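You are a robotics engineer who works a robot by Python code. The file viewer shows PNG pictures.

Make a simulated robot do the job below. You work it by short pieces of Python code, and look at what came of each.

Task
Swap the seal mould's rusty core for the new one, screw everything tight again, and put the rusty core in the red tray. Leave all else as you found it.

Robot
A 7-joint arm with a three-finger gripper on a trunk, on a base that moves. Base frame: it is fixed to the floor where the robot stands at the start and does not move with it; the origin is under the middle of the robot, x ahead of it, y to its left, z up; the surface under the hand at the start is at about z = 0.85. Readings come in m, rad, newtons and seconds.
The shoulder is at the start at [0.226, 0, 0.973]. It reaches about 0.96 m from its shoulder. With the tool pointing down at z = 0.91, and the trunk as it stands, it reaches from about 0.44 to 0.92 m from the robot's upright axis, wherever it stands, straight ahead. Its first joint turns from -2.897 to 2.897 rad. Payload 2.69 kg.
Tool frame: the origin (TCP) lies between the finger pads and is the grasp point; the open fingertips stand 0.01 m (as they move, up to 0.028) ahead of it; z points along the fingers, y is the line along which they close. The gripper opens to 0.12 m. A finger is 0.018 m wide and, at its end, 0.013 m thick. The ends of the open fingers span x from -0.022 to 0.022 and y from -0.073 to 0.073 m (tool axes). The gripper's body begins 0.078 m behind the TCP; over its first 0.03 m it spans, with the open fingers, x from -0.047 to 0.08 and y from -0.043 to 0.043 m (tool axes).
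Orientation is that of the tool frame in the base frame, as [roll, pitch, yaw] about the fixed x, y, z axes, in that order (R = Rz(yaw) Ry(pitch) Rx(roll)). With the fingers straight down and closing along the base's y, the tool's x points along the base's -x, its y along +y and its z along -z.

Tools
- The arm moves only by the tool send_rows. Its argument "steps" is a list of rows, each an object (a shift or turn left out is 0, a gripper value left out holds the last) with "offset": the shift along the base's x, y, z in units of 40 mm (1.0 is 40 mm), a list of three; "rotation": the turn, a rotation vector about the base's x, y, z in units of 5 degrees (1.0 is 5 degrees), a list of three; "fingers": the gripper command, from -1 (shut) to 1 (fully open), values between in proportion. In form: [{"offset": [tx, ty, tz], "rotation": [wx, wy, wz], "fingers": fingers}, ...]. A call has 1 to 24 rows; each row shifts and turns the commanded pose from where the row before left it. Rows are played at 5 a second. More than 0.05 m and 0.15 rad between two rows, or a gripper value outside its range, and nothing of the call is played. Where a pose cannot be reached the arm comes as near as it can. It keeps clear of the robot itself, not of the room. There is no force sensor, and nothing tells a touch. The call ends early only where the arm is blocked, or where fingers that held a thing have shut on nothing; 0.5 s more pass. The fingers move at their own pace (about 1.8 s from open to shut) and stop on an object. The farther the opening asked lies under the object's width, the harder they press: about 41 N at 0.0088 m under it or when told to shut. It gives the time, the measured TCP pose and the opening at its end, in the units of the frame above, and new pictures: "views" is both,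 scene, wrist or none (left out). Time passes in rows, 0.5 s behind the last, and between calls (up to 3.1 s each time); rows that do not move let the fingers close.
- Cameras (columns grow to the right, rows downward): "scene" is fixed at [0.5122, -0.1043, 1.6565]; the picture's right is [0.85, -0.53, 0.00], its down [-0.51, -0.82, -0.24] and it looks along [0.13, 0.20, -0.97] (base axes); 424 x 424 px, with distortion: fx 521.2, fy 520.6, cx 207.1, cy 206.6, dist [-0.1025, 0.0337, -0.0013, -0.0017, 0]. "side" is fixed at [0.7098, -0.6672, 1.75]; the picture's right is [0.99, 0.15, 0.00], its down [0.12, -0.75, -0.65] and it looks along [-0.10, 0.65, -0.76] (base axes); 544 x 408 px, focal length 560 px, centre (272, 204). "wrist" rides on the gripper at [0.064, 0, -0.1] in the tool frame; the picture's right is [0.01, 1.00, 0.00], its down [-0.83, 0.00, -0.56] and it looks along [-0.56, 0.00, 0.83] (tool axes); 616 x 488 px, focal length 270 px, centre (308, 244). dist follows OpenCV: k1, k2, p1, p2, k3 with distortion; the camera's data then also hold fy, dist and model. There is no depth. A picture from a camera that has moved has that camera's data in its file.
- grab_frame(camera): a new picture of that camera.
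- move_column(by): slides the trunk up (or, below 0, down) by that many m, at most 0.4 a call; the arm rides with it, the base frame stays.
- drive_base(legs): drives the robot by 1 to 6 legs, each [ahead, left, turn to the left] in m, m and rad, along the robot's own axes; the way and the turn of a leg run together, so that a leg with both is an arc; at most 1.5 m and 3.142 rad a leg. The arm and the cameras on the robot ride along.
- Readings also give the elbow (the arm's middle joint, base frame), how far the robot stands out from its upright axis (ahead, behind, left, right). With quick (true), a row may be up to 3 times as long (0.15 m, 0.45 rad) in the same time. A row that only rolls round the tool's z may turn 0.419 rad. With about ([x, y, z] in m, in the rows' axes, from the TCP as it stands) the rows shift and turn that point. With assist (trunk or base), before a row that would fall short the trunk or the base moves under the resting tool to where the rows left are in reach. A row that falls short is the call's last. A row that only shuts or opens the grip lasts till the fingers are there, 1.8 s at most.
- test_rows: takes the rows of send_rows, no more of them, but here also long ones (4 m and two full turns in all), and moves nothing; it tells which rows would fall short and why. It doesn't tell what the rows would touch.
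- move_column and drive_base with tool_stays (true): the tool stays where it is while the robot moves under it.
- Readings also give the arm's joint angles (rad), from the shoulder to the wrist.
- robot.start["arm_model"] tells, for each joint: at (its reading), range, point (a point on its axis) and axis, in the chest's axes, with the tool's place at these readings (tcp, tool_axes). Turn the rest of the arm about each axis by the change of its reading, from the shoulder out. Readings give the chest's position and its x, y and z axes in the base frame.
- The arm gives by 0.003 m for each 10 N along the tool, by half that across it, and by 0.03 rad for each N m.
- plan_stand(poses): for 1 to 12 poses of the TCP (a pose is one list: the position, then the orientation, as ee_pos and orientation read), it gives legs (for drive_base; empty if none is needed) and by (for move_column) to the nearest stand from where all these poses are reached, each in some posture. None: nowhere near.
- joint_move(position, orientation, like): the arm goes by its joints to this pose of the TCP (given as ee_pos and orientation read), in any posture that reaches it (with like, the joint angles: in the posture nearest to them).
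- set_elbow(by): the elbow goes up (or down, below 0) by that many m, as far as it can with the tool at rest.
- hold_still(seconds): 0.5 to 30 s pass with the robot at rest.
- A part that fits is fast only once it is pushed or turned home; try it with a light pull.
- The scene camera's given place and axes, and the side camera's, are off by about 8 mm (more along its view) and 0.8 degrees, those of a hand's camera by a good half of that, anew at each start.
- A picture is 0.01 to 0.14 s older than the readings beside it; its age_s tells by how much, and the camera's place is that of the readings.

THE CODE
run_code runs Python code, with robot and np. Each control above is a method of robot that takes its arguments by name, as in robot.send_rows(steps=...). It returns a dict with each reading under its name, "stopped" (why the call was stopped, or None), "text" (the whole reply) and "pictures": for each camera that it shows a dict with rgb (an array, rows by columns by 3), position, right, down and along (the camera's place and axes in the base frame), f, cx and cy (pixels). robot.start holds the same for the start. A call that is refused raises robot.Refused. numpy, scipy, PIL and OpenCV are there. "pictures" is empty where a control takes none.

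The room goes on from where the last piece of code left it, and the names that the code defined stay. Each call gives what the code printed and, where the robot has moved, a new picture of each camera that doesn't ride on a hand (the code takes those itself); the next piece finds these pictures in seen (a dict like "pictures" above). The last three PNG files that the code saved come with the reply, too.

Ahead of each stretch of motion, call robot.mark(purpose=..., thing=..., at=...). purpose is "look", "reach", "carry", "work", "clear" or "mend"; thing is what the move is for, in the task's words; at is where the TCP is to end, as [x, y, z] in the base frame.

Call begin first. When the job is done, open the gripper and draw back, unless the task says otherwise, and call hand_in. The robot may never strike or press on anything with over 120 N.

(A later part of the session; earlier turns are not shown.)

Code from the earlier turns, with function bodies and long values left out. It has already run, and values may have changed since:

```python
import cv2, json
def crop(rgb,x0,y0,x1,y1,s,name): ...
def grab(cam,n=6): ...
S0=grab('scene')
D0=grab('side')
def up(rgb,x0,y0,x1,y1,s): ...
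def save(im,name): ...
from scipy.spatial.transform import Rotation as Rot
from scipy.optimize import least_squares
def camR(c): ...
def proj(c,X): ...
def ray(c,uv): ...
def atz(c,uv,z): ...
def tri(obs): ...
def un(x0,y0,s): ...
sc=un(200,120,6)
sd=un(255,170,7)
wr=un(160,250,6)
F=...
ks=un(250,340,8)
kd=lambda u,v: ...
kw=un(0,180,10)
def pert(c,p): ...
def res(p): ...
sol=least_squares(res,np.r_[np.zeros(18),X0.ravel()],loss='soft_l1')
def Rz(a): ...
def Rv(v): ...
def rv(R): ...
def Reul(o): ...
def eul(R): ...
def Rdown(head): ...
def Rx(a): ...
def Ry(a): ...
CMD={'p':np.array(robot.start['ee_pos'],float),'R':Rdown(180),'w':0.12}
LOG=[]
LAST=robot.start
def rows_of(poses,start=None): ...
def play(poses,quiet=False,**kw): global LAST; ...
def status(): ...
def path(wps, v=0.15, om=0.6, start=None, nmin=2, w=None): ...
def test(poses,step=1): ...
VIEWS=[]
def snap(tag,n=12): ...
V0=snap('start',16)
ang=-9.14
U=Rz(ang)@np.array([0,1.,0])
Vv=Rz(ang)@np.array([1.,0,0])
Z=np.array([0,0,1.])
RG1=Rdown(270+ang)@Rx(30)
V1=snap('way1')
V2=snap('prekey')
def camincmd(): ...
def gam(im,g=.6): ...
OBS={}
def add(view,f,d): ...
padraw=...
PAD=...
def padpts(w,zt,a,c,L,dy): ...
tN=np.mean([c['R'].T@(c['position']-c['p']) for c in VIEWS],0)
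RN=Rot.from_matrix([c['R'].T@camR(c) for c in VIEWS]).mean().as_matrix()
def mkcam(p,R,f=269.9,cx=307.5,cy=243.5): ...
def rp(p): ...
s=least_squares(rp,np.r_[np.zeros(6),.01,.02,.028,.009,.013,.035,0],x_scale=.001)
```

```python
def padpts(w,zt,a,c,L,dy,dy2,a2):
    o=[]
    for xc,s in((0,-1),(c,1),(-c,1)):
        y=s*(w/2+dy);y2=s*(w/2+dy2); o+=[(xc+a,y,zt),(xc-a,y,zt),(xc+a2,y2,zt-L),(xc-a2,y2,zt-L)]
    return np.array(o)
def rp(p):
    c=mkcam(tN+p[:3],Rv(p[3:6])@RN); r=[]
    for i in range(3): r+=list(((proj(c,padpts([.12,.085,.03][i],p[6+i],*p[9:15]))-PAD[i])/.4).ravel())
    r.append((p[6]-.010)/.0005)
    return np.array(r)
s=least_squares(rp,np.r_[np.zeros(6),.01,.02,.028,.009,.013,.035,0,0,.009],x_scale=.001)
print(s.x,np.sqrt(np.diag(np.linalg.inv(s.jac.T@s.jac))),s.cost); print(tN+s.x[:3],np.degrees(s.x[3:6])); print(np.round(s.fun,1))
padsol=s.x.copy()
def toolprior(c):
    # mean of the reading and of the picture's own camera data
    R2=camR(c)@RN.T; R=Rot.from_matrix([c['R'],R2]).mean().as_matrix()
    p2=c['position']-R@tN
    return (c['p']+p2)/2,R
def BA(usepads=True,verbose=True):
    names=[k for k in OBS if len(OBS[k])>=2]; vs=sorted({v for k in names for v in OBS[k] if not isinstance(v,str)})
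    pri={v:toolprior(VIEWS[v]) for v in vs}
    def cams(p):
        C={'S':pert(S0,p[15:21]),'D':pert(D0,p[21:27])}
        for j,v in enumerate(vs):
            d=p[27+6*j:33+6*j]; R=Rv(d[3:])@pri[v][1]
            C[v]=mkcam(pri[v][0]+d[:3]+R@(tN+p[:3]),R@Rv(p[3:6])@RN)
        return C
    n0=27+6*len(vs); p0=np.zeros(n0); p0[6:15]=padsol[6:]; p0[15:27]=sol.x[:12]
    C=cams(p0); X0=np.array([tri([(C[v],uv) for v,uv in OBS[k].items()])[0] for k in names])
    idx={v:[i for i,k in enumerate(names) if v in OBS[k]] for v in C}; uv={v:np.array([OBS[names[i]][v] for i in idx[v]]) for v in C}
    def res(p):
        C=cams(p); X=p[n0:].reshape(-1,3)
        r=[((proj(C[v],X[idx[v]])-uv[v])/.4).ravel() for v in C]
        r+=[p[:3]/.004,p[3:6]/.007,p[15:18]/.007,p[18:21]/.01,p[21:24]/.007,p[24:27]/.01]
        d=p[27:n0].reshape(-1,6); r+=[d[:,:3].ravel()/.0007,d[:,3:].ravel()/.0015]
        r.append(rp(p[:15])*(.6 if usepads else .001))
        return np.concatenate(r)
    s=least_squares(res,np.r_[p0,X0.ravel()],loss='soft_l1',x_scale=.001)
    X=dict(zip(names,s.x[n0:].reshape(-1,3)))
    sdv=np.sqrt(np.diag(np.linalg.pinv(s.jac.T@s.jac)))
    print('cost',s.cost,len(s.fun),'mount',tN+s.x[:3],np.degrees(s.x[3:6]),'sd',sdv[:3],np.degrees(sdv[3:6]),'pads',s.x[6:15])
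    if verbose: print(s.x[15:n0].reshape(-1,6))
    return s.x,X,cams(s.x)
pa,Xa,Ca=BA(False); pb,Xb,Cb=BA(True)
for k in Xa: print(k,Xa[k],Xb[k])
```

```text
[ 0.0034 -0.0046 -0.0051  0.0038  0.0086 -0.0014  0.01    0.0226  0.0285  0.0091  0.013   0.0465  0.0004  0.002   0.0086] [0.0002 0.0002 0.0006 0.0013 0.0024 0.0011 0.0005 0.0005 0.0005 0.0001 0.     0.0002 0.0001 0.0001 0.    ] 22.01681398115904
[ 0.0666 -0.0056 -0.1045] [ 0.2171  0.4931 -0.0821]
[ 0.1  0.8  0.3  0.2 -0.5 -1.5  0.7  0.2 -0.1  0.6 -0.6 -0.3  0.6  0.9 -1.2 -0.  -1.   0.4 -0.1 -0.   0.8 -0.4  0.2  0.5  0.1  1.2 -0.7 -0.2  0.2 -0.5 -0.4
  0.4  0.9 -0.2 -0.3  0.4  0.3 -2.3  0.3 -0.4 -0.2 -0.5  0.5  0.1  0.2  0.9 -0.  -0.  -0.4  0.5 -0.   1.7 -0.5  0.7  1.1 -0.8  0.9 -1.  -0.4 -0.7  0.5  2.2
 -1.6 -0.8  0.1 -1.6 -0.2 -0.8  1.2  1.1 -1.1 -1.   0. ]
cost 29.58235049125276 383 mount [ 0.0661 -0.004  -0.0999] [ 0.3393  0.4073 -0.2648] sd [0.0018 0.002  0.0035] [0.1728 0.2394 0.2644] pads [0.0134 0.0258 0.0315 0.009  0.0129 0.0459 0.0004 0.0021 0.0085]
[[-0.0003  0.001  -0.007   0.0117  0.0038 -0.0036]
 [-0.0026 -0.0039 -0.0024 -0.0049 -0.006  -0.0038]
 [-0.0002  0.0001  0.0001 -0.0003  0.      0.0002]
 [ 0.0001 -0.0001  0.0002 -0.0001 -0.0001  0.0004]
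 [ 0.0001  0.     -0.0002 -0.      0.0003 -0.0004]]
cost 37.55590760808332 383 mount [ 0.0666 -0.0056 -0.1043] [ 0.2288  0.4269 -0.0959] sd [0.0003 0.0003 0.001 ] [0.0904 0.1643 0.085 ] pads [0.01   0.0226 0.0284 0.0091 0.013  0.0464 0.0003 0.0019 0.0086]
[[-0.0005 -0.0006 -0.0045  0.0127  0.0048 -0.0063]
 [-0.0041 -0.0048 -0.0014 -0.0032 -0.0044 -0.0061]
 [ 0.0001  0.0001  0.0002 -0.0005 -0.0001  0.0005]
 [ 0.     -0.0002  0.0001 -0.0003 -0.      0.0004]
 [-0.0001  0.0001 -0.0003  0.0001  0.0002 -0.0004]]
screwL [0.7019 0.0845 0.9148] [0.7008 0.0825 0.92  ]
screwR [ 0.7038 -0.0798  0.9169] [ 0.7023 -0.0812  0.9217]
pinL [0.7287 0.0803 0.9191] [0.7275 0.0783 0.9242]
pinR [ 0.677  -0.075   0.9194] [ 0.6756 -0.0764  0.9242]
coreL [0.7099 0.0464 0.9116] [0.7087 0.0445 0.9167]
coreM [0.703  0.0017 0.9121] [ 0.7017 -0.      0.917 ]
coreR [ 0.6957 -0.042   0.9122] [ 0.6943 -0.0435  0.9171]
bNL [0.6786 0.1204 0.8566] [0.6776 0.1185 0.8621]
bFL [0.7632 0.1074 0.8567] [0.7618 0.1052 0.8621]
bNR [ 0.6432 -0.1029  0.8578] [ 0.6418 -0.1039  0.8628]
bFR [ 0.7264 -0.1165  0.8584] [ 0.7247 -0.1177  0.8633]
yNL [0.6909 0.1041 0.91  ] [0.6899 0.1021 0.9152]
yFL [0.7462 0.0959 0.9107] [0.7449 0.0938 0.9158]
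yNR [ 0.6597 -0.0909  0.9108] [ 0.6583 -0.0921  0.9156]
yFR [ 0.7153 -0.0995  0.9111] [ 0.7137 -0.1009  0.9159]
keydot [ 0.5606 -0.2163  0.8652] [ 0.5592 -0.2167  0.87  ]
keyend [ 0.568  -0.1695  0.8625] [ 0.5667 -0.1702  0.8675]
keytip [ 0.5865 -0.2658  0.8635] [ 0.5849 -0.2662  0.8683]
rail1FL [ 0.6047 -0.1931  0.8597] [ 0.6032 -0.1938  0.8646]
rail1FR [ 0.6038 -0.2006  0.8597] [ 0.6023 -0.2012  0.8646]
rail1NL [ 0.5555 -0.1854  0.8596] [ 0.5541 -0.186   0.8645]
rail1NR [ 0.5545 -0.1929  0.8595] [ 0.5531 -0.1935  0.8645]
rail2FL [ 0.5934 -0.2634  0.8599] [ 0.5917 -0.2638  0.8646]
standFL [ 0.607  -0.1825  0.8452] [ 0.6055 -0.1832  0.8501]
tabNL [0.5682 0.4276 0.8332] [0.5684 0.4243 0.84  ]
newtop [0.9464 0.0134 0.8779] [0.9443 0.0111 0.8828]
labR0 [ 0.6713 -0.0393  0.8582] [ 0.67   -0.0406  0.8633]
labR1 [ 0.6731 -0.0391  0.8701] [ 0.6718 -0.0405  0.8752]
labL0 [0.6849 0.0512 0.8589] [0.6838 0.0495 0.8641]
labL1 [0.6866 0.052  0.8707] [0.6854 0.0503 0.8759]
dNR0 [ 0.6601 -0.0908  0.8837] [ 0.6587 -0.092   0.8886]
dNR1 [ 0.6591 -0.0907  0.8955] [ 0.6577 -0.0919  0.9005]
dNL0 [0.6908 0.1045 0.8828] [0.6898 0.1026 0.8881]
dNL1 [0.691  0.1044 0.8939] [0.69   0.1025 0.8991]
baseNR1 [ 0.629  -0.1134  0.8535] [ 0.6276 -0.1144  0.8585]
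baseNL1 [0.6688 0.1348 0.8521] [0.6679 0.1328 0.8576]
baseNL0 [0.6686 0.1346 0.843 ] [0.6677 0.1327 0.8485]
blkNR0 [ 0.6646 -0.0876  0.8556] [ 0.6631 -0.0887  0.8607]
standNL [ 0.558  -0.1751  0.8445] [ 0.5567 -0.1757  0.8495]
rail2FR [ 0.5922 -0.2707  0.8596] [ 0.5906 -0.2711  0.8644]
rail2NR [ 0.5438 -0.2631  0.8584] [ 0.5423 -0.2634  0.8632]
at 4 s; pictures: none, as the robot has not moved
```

```python
from scipy.ndimage import map_coordinates, gaussian_filter1d, spline_filter
MT=tN+pb[:3]; MR=Rv(pb[3:6])@RN
def wcam(c):
    p,R=toolprior(c); return mkcam(p+R@MT,R@MR)
def tipz(w): return -0.0317+np.sqrt(0.0601**2-(w/2-0.0167)**2)
def coef(c):
    if 'sp' not in c: c['sp']=[spline_filter(c['f32'][...,k].astype(float),3,mode='nearest') for k in range(3)]
    return c['sp']
def find_edges(c,uv,nn,rng=2.5,sign=0,wts=None,along=1.0):
    t=np.arange(-rng-1,rng+1.001,.1); tt=np.stack([-nn[:,1],nn[:,0]],1); prof=0
    for a in (-along,0,along):
        P=uv[:,None,:]+t[None,:,None]*nn[:,None,:]+a*tt[:,None,:]
        prof=prof+np.stack([map_coordinates(s,[P[...,1],P[...,0]],order=3,prefilter=False,mode='nearest') for s in coef(c)],-1)/3
    g=gaussian_filter1d(prof,4,axis=1,order=1,mode='nearest')*10
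    if wts is not None: g=g@np.array(wts,float); g=g*sign if sign else abs(g)
    else: g=g.mean(-1)*sign if sign else np.linalg.norm(g,axis=-1)/1.73
    g=g[:,10:-10]; t=t[10:-10]; i=g.argmax(1); ok=(i>0)&(i<len(t)-1); i=np.clip(i,1,len(t)-2); k=np.arange(len(i))
    a,b,d=g[k,i-1],g[k,i],g[k,i+1]; off=t[i]+.1*np.clip(.5*(a-d)/np.minimum(a-2*b+d,-1e-9),-1,1)
    H,Wd=c['f32'].shape[:2]
    ok&=(uv[:,0]>4)&(uv[:,0]<Wd-5)&(uv[:,1]>4)&(uv[:,1]<H-5)
    return uv+off[:,None]*nn,b*ok
def overlay(c,pts,box,s,g=1.):
    x0,y0,x1,y1=box; im=np.ascontiguousarray(gam(up(c['f32'],x0,y0,x1,y1,s),g))
    for P,col in pts:
        for u,v in np.atleast_2d(P):
            if np.isfinite(u) and abs(u)<2000 and abs(v)<2000: cv2.circle(im,(int(round((u-x0+.5)*s-.5)),int(round((v-y0+.5)*s-.5))),1,col,-1)
    return im
# key frame: origin at the corner of the centre lines, x from the long arm's end toward the bend, z along the short arm
HEX=np.array([(np.cos(a),np.sin(a)) for a in np.radians(np.arange(0,360,60))])/np.sqrt(3)
def key_sil(cam,p,R,af,ls,ss):
    P=[];T=[];C=[]
    for arm,ts in (('l',ls),('s',ss)):
        for t in ts:
            if arm=='l': c=np.array([-t,0,0]); V=c+af*np.stack([0*HEX[:,0],HEX[:,1],HEX[:,0]],1); d=np.array([1.,0,0])
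            else: c=np.array([0,0,t]); V=c+af*np.stack([HEX[:,0],HEX[:,1],0*HEX[:,0]],1); d=np.array([0,0,1.])
            q=proj(cam,p+np.vstack([c,c+d*1e-3,V])@R.T); tg=q[1]-q[0]; tg/=np.linalg.norm(tg); n=np.array([-tg[1],tg[0]]); e=(q[2:]-q[0])@n
            P+=[q[2+e.argmax()],q[2+e.argmin()]]; T+=[n,-n]
    return np.array(P),np.array(T)
RK0=np.array([-U,np.cross(Vv,-U),Vv]).T
K0=np.array([0.5520,-0.2610,0.8675])
kv={0:(np.arange(.014,.088,.003),np.arange(.014,.030,.002)),1:(np.arange(.05,.088,.002),[]),2:(np.r_[np.arange(.014,.04,.002),np.arange(.05,.088,.002)],np.arange(.014,.031,.002))}
x=np.r_[np.zeros(4),.005]
for it in range(3):
    E={}
    for v in kv:
        P,N=key_sil(Cb[v],K0+x[:3],Rv([0,0,x[3]])@RK0,x[4],*kv[v]); Q,g=find_edges(VIEWS[v],P,N,2.5,1); E[v]=(Q,N,g>8)
    f=lambda x:np.concatenate([((key_sil(Cb[v],K0+x[:3],Rv([0,0,x[3]])@RK0,x[4],*kv[v])[0]-E[v][0])*E[v][1]).sum(1)[E[v][2]] for v in kv])
    s=least_squares(f,x,loss='soft_l1',f_scale=.3,x_scale=.001); x=s.x; print(K0+x[:3],np.degrees(x[3]),x[4]*1e3,s.fun.std())
KEY0=(K0+x[:3],Rv([0,0,x[3]])@RK0); AF=x[4]
def keyverts(L,S,af): return np.vstack([np.array([-L,0,0])+af*np.stack([0*HEX[:,0],HEX[:,1],HEX[:,0]],1),np.array([0,0,S])+af*np.stack([HEX[:,0],HEX[:,1],0*HEX[:,0]],1)])
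for k in ['keyend','keytip','rail1NR','rail1FR','rail2FL','rail2NR','standNL']: print(k,KEY0[1].T@(Xb[k]-KEY0[0]))
save(overlay(V2,[(key_sil(Cb[2],*KEY0,AF,*kv[2])[0],(255,0,0)),(proj(Cb[2],KEY0[0]+keyverts(.092,.033,AF)@KEY0[1].T),(0,255,0))],(260,100,380,260),9,.6),'a.png')
```

```text
[ 0.5523 -0.2607  0.8674] 0.059256697476747194 4.742126379819884 0.332263306653155
[ 0.5522 -0.2608  0.8675] 0.0498800988616864 4.745730855570487 0.32102308410753555
[ 0.5522 -0.2608  0.8675] 0.05864409932897585 4.742390798421581 0.33371813590427224
keyend [-0.0918  0.0001  0.    ]
keytip [ 0.0003 -0.0008  0.0331]
rail1NR [-0.0666  0.003  -0.0097]
rail1FR [-0.0667  0.0029  0.0401]
rail2FL [-0.0032  0.0029  0.0395]
rail2NR [ 0.0041  0.0043 -0.0093]
standNL [-0.0847  0.018  -0.0089]
at 4 s; pictures: a.png
```

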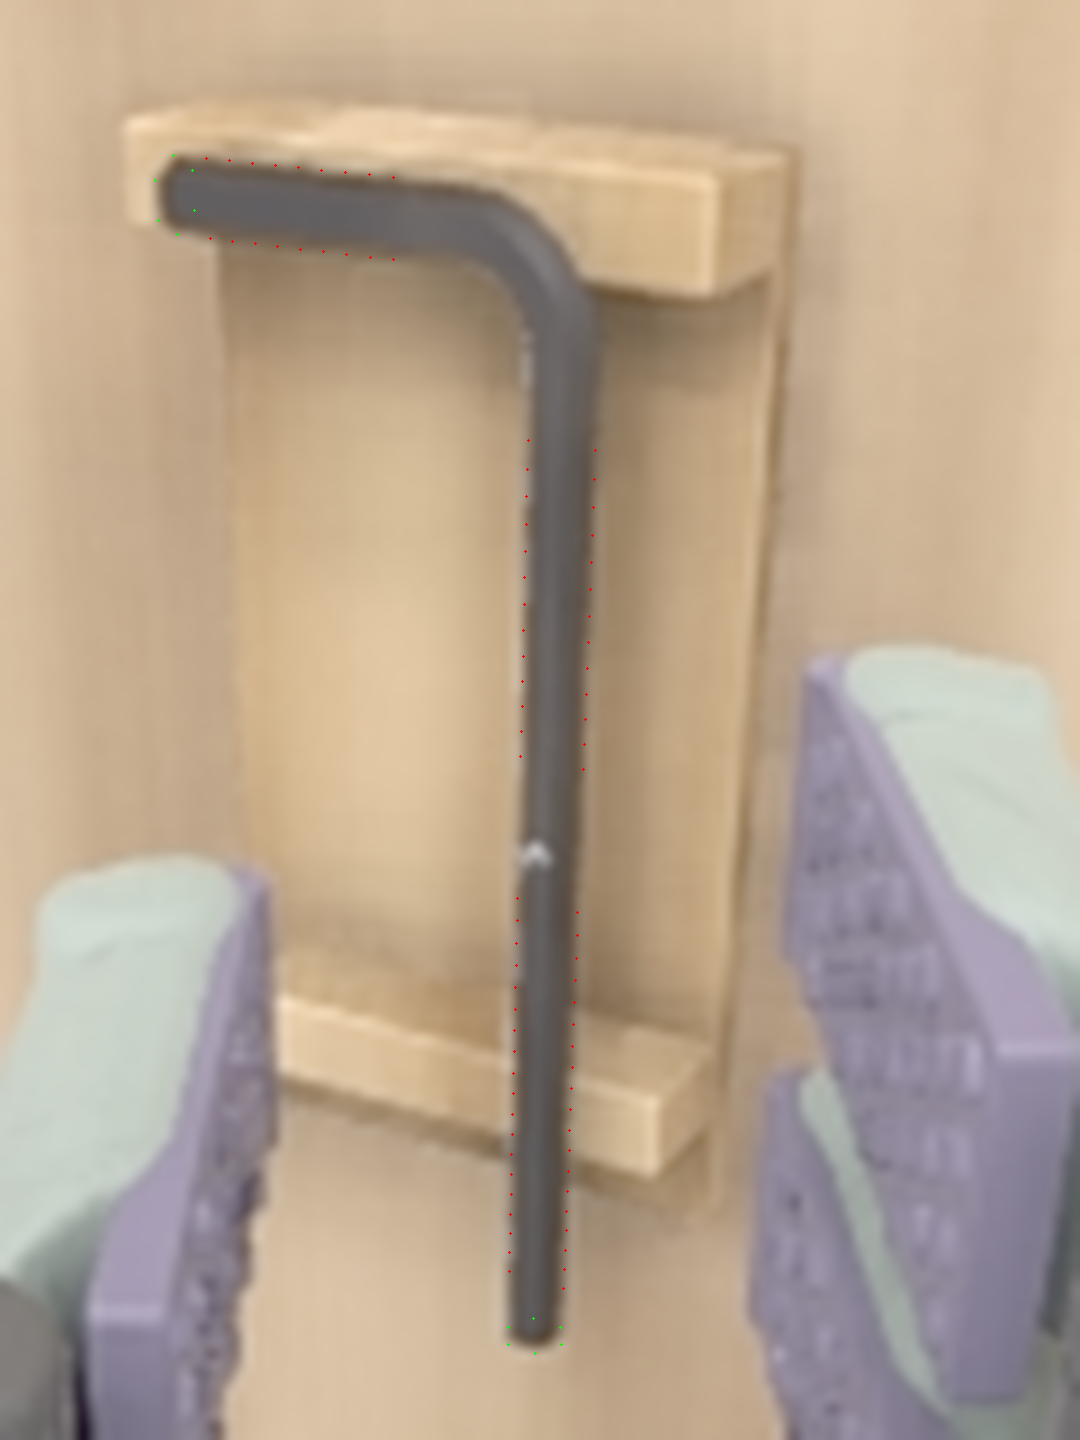

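```python
def toolof(cam): R=camR(cam)@MR.T; return cam['position']-R@MT,R
for v in range(3):
    p,R=toolof(Cb[v]); print((p-VIEWS[v]['cmd']['p'])*1e3,np.degrees(rv(R@VIEWS[v]['cmd']['R'].T)))
off=toolof(Cb[2])[0]-CMD['p']
pg=KEY0[0]+0.033*U-RG1[:,2]*0.020
robot.mark(purpose='reach',thing='hex key',at=[float(x) for x in pg])
play(path([(pg-off,RG1)],v=.06,w=.014))
V3=snap('atkey')
c=wcam(V3)
save(overlay(V3,[(key_sil(c,*KEY0,AF,np.arange(.012,.09,.002),np.arange(.012,.033,.002))[0],(255,0,0)),(proj(c,KEY0[0]+keyverts(.092,.033,AF)@KEY0[1].T),(0,255,0))],(230,120,400,330),6,.7),'a.png')
```

```text
[ 0.6907  0.5853 -0.0059] [-0.0627 -0.0011  0.0288]
[ 0.3487  0.3746 -0.5021] [ 0.1136 -0.2038  0.1719]
[ 1.1986 -1.0693 -0.9917] [ 0.3     0.0666 -0.1231]
t 5.3 pos [0.545, -0.2258, 0.8844] dp mm [-1.4 -0.3 -1.4] dR deg [ 0.32  0.18 -0.21] w 0.0143 q [-0.524, 1.895, 1.276, 2.443, 1.648, 1.625, -0.225] chest [0.1261, -0.0003, 0.9733]
view 3 atkey cam in tool [ 0.062  -0.0012 -0.0989]
at 5 s; pictures: scene, side, a.png
```

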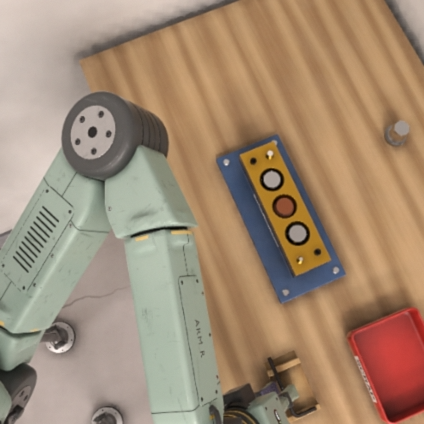

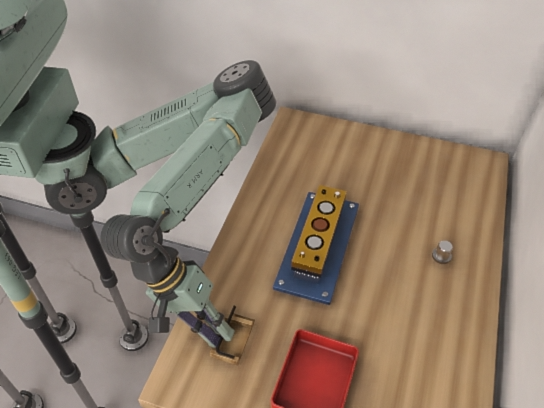

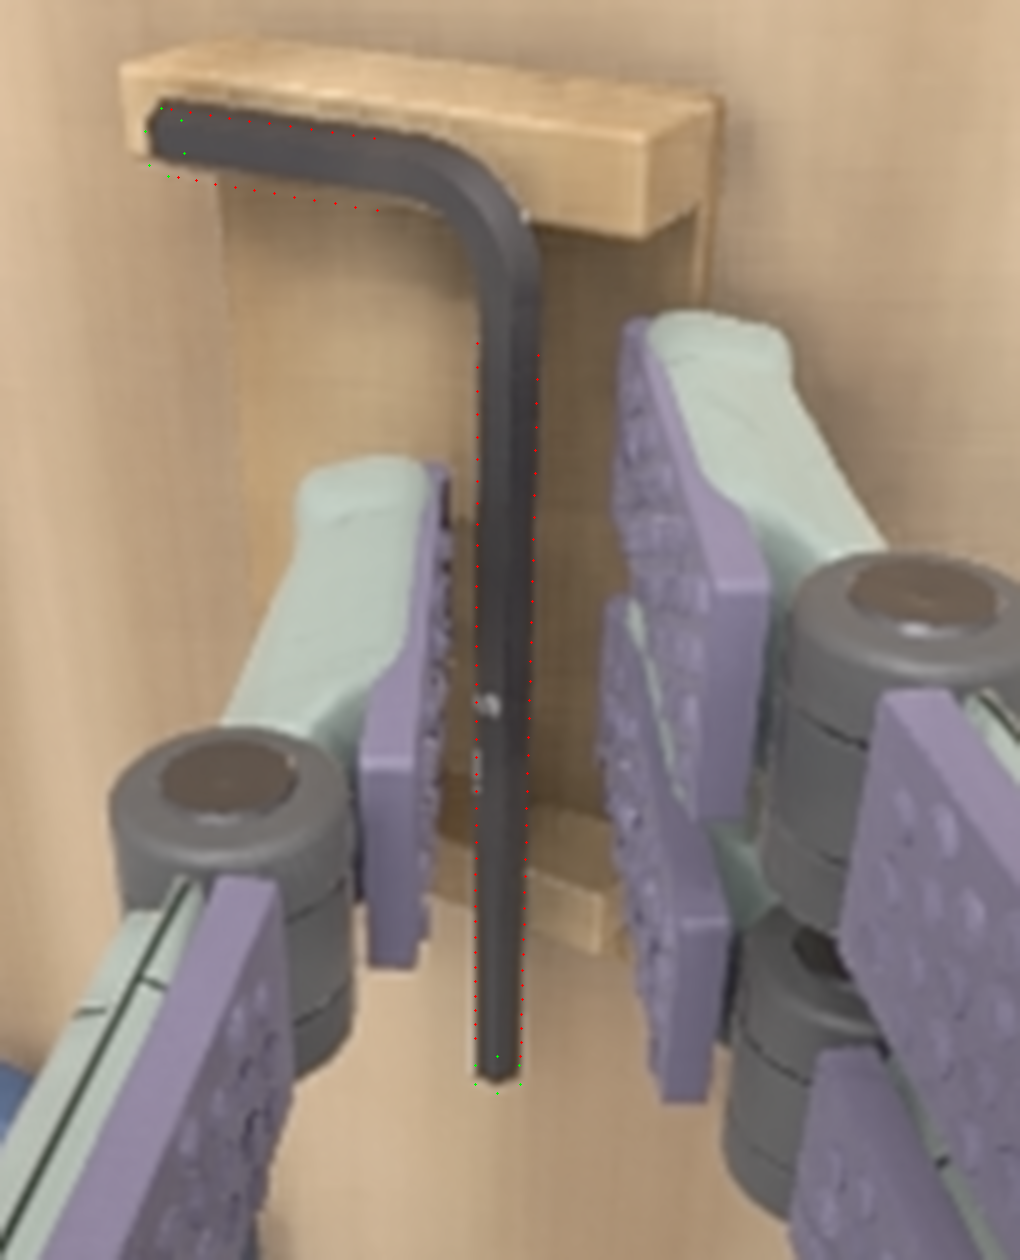

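```python
add(3,un(230,120,6),dict(keydot=(489,705),keyend=(496,1068),keytip=(164,131),rail1NL=(600,956),rail1NR=(604,890),rail2FL=(130,155),rail2FR=(118,68),rail2NL=(641,240),rail2NR=(649,135)))
del OBS['rail2NR']['S']
pb,Xb,Cb=BA(True); MT=tN+pb[:3]; MR=Rv(pb[3:6])@RN
kv[3]=(np.r_[np.arange(.014,.04,.002),np.arange(.06,.088,.002)],np.arange(.014,.031,.001))
x=np.r_[np.zeros(4),.005]
for it in range(3):
    E={}
    for v in kv:
        P,N=key_sil(Cb[v],K0+x[:3],Rv([0,0,x[3]])@RK0,x[4],*kv[v]); Q,g=find_edges(VIEWS[v],P,N,2.5,1); E[v]=(Q,N,g>4)
    f=lambda x:np.concatenate([((key_sil(Cb[v],K0+x[:3],Rv([0,0,x[3]])@RK0,x[4],*kv[v])[0]-E[v][0])*E[v][1]).sum(1)[E[v][2]] for v in kv])
    s=least_squares(f,x,loss='soft_l1',f_scale=.3,x_scale=.001); x=s.x; print(K0+x[:3],np.degrees(x[3]),x[4]*1e3,s.fun.std())
KEY0=(K0+x[:3],Rv([0,0,x[3]])@RK0); AF=x[4]
p,R=toolof(Cb[3]); print('key in tool',R.T@(KEY0[0]-p),R.T@KEY0[1])
for k in ['keyend','keytip','rail1NR','rail1FR','rail2FL','rail2NR','standNL']: print(k,KEY0[1].T@(Xb[k]-KEY0[0]))
```

```text
cost 40.7699036206628 407 mount [ 0.0666 -0.0056 -0.1043] [ 0.2181  0.4448 -0.1057] sd [0.0003 0.0003 0.001 ] [0.0893 0.159  0.0839] pads [0.01   0.0226 0.0285 0.0091 0.013  0.0464 0.0003 0.0019 0.0086]
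[[-0.0008 -0.0004 -0.004   0.0125  0.0044 -0.0068]
 [-0.0043 -0.0056 -0.0007 -0.0031 -0.0048 -0.0064]
 [ 0.0001  0.0002  0.0002 -0.0004 -0.0001  0.0005]
 [ 0.0001 -0.0003  0.     -0.0003 -0.      0.0002]
 [-0.0001 -0.0002 -0.0003 -0.      0.0002 -0.0003]
 [-0.      0.0004  0.0001 -0.      0.      0.0001]]
[ 0.5525 -0.2612  0.8668] 0.028183915510818152 4.755860526406522 0.3936855841753844
[ 0.5524 -0.2612  0.8669] 0.024646111419271564 4.762776998995586 0.36982521784671074
[ 0.5524 -0.2612  0.8669] 0.026979698927865992 4.7612589037479545 0.36967827258746067
key in tool [ 0.0347 -0.0027  0.0214] [[ 1.      0.0044 -0.0043]
 [-0.0059  0.4965 -0.868 ]
 [-0.0017  0.868   0.4965]]
keyend [-0.0921 -0.0004 -0.0002]
keytip [ 0.0001 -0.0008  0.0329]
rail1NR [-0.0667  0.003  -0.0098]
rail1FR [-0.067   0.0026  0.0399]
rail2FL [-0.0033  0.0026  0.0395]
rail2NR [ 0.0047  0.0001 -0.0111]
standNL [-0.0849  0.0177 -0.0092]
at 5 s; pictures: none, as the robot has not moved
```

```python
tg=CMD['p']+RG1@np.array([0,-.0024,.002])
play([(tg,RG1,.014),(tg,RG1,0),(tg,RG1,0)])
V4=snap('keygrip')
save(overlay(V4,[],(230,120,400,330),6,.7),'a.png')
AM=robot.start['arm_model']; qa=np.array(AM['at']); AX=np.array(AM['axis']); AX/=np.linalg.norm(AX,axis=1)[:,None]; PT=np.array(AM['point']); LIM=np.array(AM['range'])
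def fk(q,chest=None):
    chest=np.array(LAST['chest position']) if chest is None else chest
    R=np.eye(3);t=np.zeros(3);pts=[];axs=[]
    for i in range(7):
        pts.append(R@PT[i]+t+chest);axs.append(R@AX[i]); Ri=Rv(AX[i]*(q[i]-qa[i])); t=t+R@(PT[i]-Ri@PT[i]); R=R@Ri
    return R@np.array(AM['tcp'])+t+chest,R@np.array(AM['tool_axes']).T,np.array(pts),np.array(axs)
for c,r in LOG: 
    p,R,_,_=fk(r['joint angles'],np.array(r['chest position'])); print((p-r['ee_pos'])*1e3,(p-c['p'])*1e3,np.degrees(rv(R@Reul(r['orientation']).T)))
def iksim(poses,q=None,chest=None):
    q=np.array(LAST['joint angles'] if q is None else q,float); out=[]
    for P,Q,_ in poses:
        for it in range(15):
            p,R,pts,axs=fk(q,chest); e=np.r_[P-p,rv(Q@R.T)]
            if np.linalg.norm(e)<1e-5: break
            J=np.vstack([np.cross(axs,p-pts).T,axs.T]); q=q+J.T@np.linalg.solve(J@J.T+1e-6*np.eye(6),e)
        out.append(q.copy())
    return np.array(out)
KT=(np.array([.0347,0,.0195]),Rx(60))
def tool_for_key(tip,psi,KT,S=.033):
    Rk=Rdown(psi); R=Rk@KT[1].T; return np.array(tip)+Z*S-R@KT[0],R
for nm in ['screwR','screwL']:
  for psi in [90,120,150,330,360,390]:
    p,R=tool_for_key(Xb[nm]+Z*.02,psi,KT)
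    Rm=Rdown((psi+270+ang)/2)@Rx(-15)
    pp=path([(CMD['p']+Z*.04,RG1),((CMD['p']+p)/2+Z*.05,Rm),(p,R)])
    print(nm,psi,len(pp),iksim(pp)[-1]); test(pp,2)
```

```text
t 6.5 pos [0.5421, -0.224, 0.881] dp mm [-7.3  2.  -4.3] dR deg [ 0.53  1.13 -0.26] w 0.0051 q [-0.522, 1.892, 1.281, 2.443, 1.635, 1.621, -0.222] chest [0.1258, -0.0003, 0.9733]
view 4 keygrip cam in tool [ 0.0645 -0.0012 -0.0997]
[-0.185  -1.9701 -1.1767] [ 0.615  -0.9701 -1.8767] [0.0236 0.0569 0.0396]
[ 0.5875 -0.5479  0.4526] [ 1.5554 -1.7082 -0.5294] [-0.154  -0.1239 -0.0194]
[ 1.8904  1.1691 -0.3204] [ 0.5297  0.894  -1.7513] [-0.1255 -0.0562  0.2097]
[ 1.1622 -0.3084 -0.6526] [-6.1379  1.7055 -4.9514] [-0.0128  0.0349  0.03  ]
screwR 90 30 [-0.8807  1.8286  1.1994  2.4547  2.1706  1.6334  3.1348]
every row is in reach
screwR 120 27 [-0.5535  2.0396  1.4254  2.1764  2.0138  1.971   2.6933]
every row is in reach
screwR 150 23 [-0.3016  2.0392  1.6147  1.782   1.8508  2.2321  2.4423]
would fall short: row 8, 9, 10, 11, 12 (row 8: joint 2, 6 at its end (1 is at the shoulder); short by 0.01 m and 0.14 rad; another posture of the arm reaches the last pose; with assist the robot looks for a place from which the rows are in reach)
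screwR 330 19 [-0.8864  1.4864  1.1287  1.4496  0.6294  1.7882 -0.3691]
every row is in reach
screwR 360 22 [-1.1327  1.3767  1.0697  1.882   0.8601  1.3498 -0.8193]
every row is in reach
screwR 390 25 [-1.3     1.4268  1.0981  2.2575  1.2927  0.9815 -1.4853]
every row is in reach
screwL 90 30 [-1.3537  1.47    1.0505  2.517   2.1445  1.472   3.6508]
would fall short: row 14, 15 (row 14: the arm would meet the robot's body; short by 0.018 m and 0.192 rad; another posture of the arm reaches the last pose; with assist the robot looks for a place from which the rows are in reach)
screwL 120 27 [-1.0851  1.8666  1.2572  2.3833  2.169   1.8218  2.9825]
every row is in reach
screwL 150 23 [-0.7894  2.0005  1.4719  2.0522  1.9956  2.1188  2.6114]
would fall short: row 9, 10, 11 (row 9: joint 2, 6 at its end (1 is at the shoulder); short by 0.031 m and 0.244 rad; another posture of the arm reaches the last pose; with assist the robot looks for a place from which the rows are in reach)
screwL 330 19 [-1.0178  1.5327  1.139   1.1646  0.6162  2.1151 -0.1492]
every row is in reach
screwL 360 22 [-1.2928  1.3791  1.0326  1.6098  0.7518  1.6716 -0.563 ]
every row is in reach
screwL 390 25 [-1.5007  1.2875  1.0068  2.0273  1.0548  1.2838 -1.0621]
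every row is in reach
at 7 s; pictures: scene, side, a.png
```

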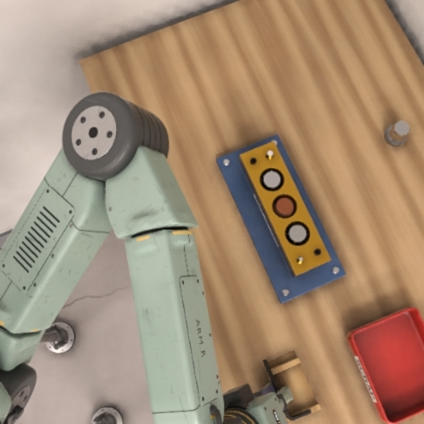

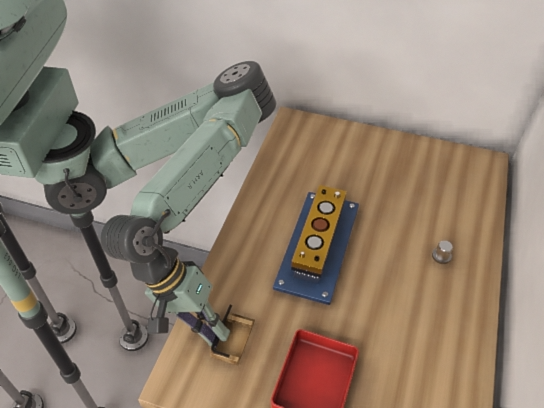

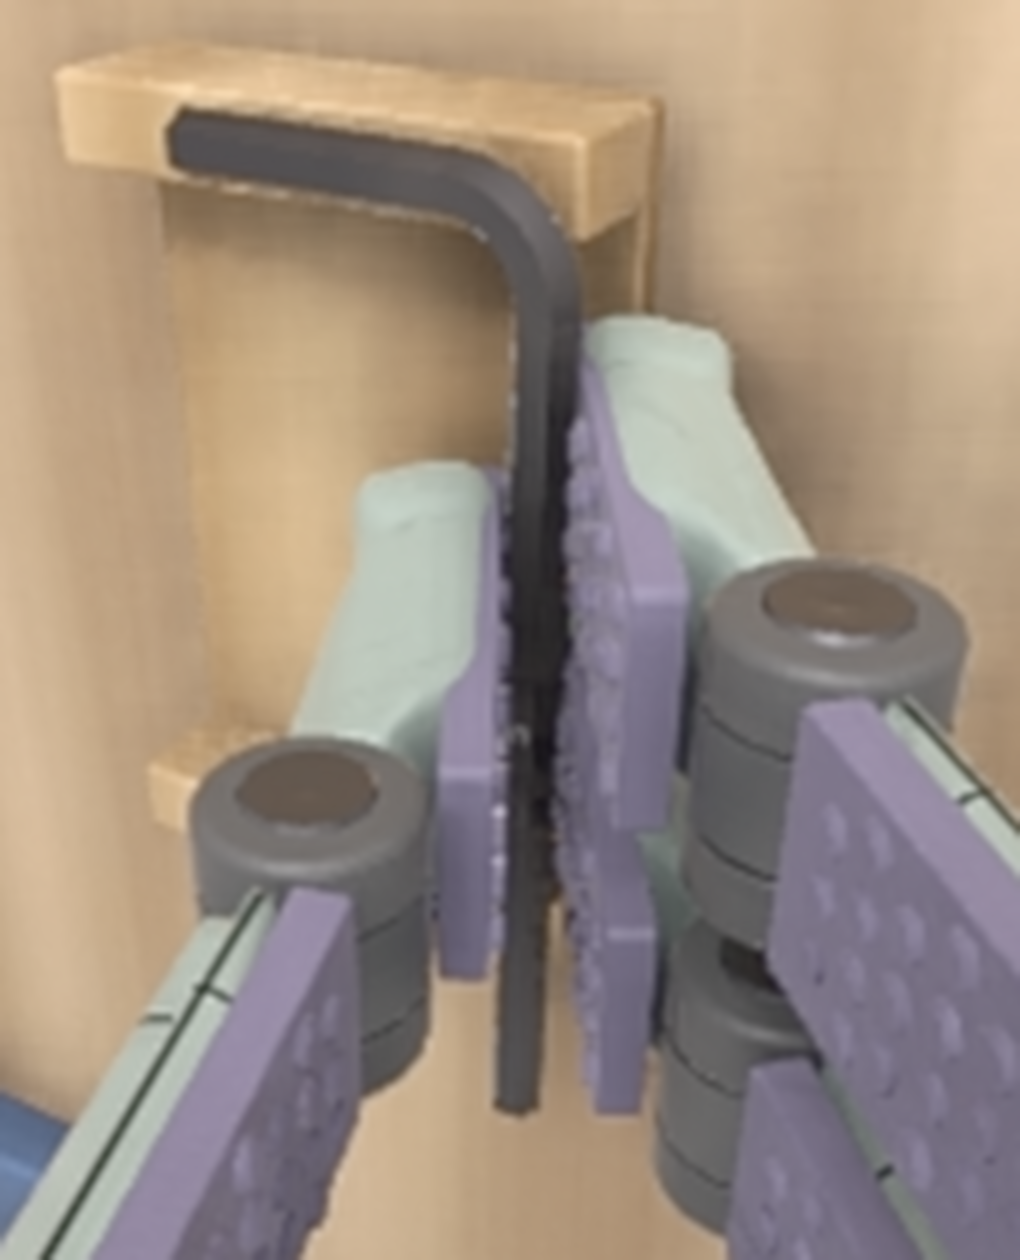

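```python
KT=(np.array([.0347,0,.017]),Rx(60))
ph,Rh=tool_for_key(Xb['screwR']+Z*.03,108,KT)
robot.mark(purpose='carry',thing='hex key to the right screw',at=[float(x) for x in ph])
p0=CMD['p']+np.array([-.006,.0015,-.001])
st={'p':p0+Z*.004,'R':RG1}
pm,Rm=tool_for_key([0.64,-0.15,0.985],185,(KT[0],Rx(20)))
pp=[(p0,RG1,None),(st['p'],RG1,None)]+path([(p0+Z*.045,RG1),(pm,Rm),(ph,Rh)],start=st,v=.12,om=.7)
print(len(pp)); print(np.array([np.r_[p,(p+R@(KT[0]+KT[1]@[0,0,.033])),(p+R@(KT[0]+KT[1]@[-.092,0,0]))] for p,R,_ in pp])[::2]); test(pp,2)
n=len(pp)-10
play(pp[:n]); V5=snap('way2')
play(pp[n:]); V6=snap('hoverR')
save(up(V5['rgb'],0,0,616,488,2),'a.png');save(up(V6['rgb'],0,0,616,488,2),'b.png')
```

```text
27
[[ 0.5434 -0.2245  0.8843  0.5789 -0.2654  0.8696  0.5609 -0.1693  0.8696]
 [ 0.5434 -0.2245  0.9014  0.5789 -0.2654  0.8866  0.5609 -0.1693  0.8866]
 [ 0.5449 -0.2238  0.9403  0.5762 -0.2666  0.9223  0.5662 -0.1695  0.9272]
 [ 0.561  -0.216   0.9681  0.5801 -0.2617  0.9419  0.5925 -0.1661  0.9584]
 [ 0.589  -0.2021  0.9927  0.5949 -0.2469  0.9596  0.6297 -0.1591  0.9846]
 [ 0.6217 -0.1853  1.0128  0.6143 -0.2256  0.9745  0.6699 -0.151   1.0043]
 [ 0.6518 -0.1687  1.0268  0.6319 -0.2012  0.9857  0.7054 -0.1444  1.0162]
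 [ 0.672  -0.1556  1.0336  0.6415 -0.1775  0.992   0.7283 -0.1417  1.019 ]
 [ 0.6801 -0.147   1.0337  0.6469 -0.1564  0.9895  0.7386 -0.1446  1.0213]
 [ 0.6867 -0.1393  1.0319  0.6562 -0.1359  0.9849  0.7449 -0.1496  1.0235]
 [ 0.6921 -0.1324  1.0274  0.6675 -0.1169  0.9794  0.747  -0.1553  1.0215]
 [ 0.6962 -0.1264  1.0192  0.6802 -0.1006  0.9721  0.7448 -0.1609  1.0139]
 [ 0.6987 -0.1216  1.0063  0.6932 -0.0879  0.9618  0.7383 -0.1658  0.9998]
 [ 0.6993 -0.1189  0.9929  0.7026 -0.0813  0.9514  0.731  -0.1688  0.9844]]
would fall short: row 8, 9, 10, 11 (row 8: joint 2, 6 at its end (1 is at the shoulder); short by 0.009 m and 0.14 rad; another posture of the arm reaches the last pose; with assist the robot looks for a place from which the rows are in reach)
STOPPED time_s: 10.1
ee_pos: [0.6731, -0.1573, 1.0302]
orientation: [2.845, 0.044, -2.979]
width: 0.0051
joint angles: [-0.414, 2.161, 1.426, 1.497, 1.105, 2.009, 1.834]
elbow: [0.5095, 0.0868, 1.1798]
out of reach, approached as far as the arm can: row 16 (row 16: joint 2, 6 at its end (1 is at the shoulder); short by 0.005 m and 0.105 rad)
joints allow a turn about the tool's z of: [1.047, -4.712]
trunk travel left (down, up): [-0.55, 0.063]
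robot x, y, heading: [0.0018, -0.0004, 0.004]
stands out: [0.722, 0.306, 0.306, 0.306]
chest position: [0.127, -0.0006, 0.9734]
chest axes: [[1.0, 0.0, 0.0], [0.0, 1.0, 0.0], [0.0, 0.0, 1.0]]
Traceback (most recent call last):
  File "code16", line 11, in <module>
    play(pp[:n]); V5=snap('way2')
    ~~~~^^^^^^^^
  File "code5", line 33, in play
    print('STOPPED',r['text']); raise RuntimeError('stopped')
                                ^^^^^^^^^^^^^^^^^^^^^^^^^^^^^
RuntimeError: stopped
at 10 s; pictures: scene, side
```

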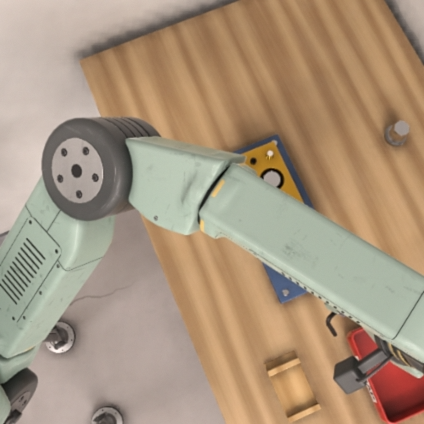

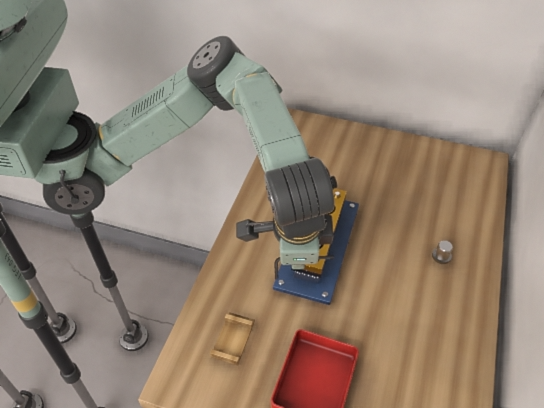

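```python
def resync():
    CMD['p']=np.array(LAST['ee_pos'],float); CMD['R']=Reul(LAST['orientation'])
resync(); V5=snap('way2')
CMD['p'],CMD['R']=toolprior(V5)
def ok(poses,verbose=True):
    step=int(np.ceil(len(poses)/23)); ps=poses[step-1::step]
    if ps[-1] is not poses[-1]: ps=ps+[poses[-1]]
    t=robot.test_rows(steps=rows_of(ps))['text']; good=t.startswith('every row is in reach')
    if verbose and (not good or len(t)>25): print(t)
    return good
def go(poses,**kw):
    if not ok(poses): raise RuntimeError('not in reach; nothing moved')
    return play(poses,**kw)
save(up(V5['rgb'],0,0,616,488,2),'a.png')
for psi,t in [(150,50),(140,40),(130,30),(140,30)]:
    pm,Rm=tool_for_key([0.675,-0.12,0.98],psi,(KT[0],Rx(60-t)))
    pp=path([(pm,Rm),(ph,Rh)],v=.12,om=.7); print(psi,t,len(pp),ok(pp))
```

```text
view 5 way2 cam in tool [ 0.0648 -0.0004 -0.0988]
150 50 15 True
140 40 14 True
130 30 14 True
140 30 13 True
at 10 s; pictures: scene, side, a.png
```

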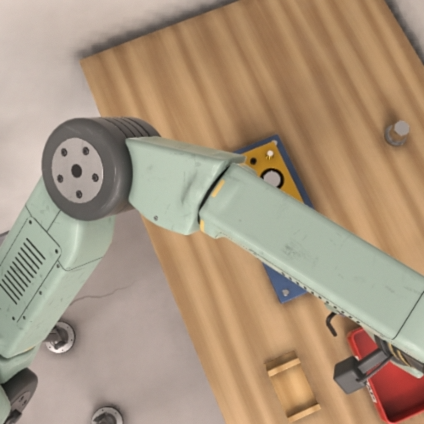

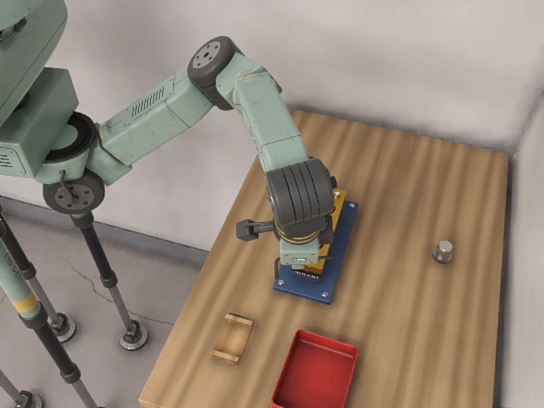

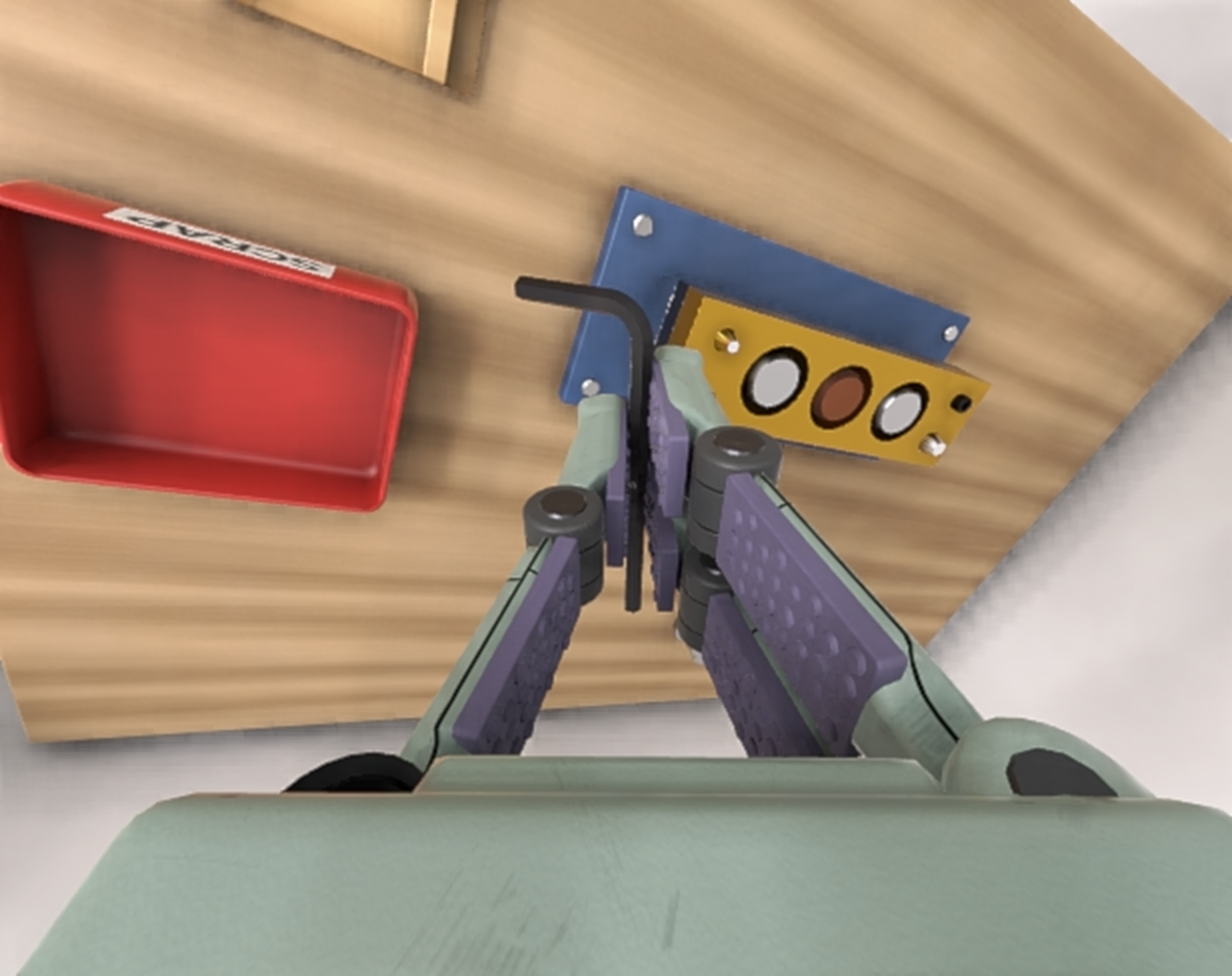

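```python
ph,Rh=tool_for_key(Xb['screwR']+Z*.018,108,KT)
pm,Rm=tool_for_key([0.68,-0.108,0.958],138,(KT[0],Rx(30)))
pp=path([(pm,Rm),(ph,Rh)],v=.12,om=.7)
i=int(np.argmin([np.linalg.norm(rv(R@Rm.T)) for p,R,_ in pp]))+1
assert ok(pp)
robot.mark(purpose='carry',thing='hex key to the right screw',at=[float(x) for x in ph])
play(pp[:i]); V6=snap('way3',30)
rest=pp[i:]
save(up(V6['rgb'],0,0,616,488,2),'a.png')
u,v=proj(wcam(V6),Xb['screwR'])[0].round().astype(int)
save(gam(up(V6['f32'],u-20,v-20,u+20,v+20,20)*2.5,.8),'b.png')
```

```text
t 12.0 pos [0.7003, -0.1375, 1.0053] dp mm [ 0.2  0.5 -1.1] dR deg [-0.13 -0.02  0.04] w 0.0051 q [-0.501, 2.115, 1.374, 1.754, 1.445, 1.922, 2.616] chest [0.127, -0.0006, 0.9734]
view 6 way3 cam in tool [ 0.0643  0.     -0.099 ]
at 12 s; pictures: scene, side, a.png, b.png
```

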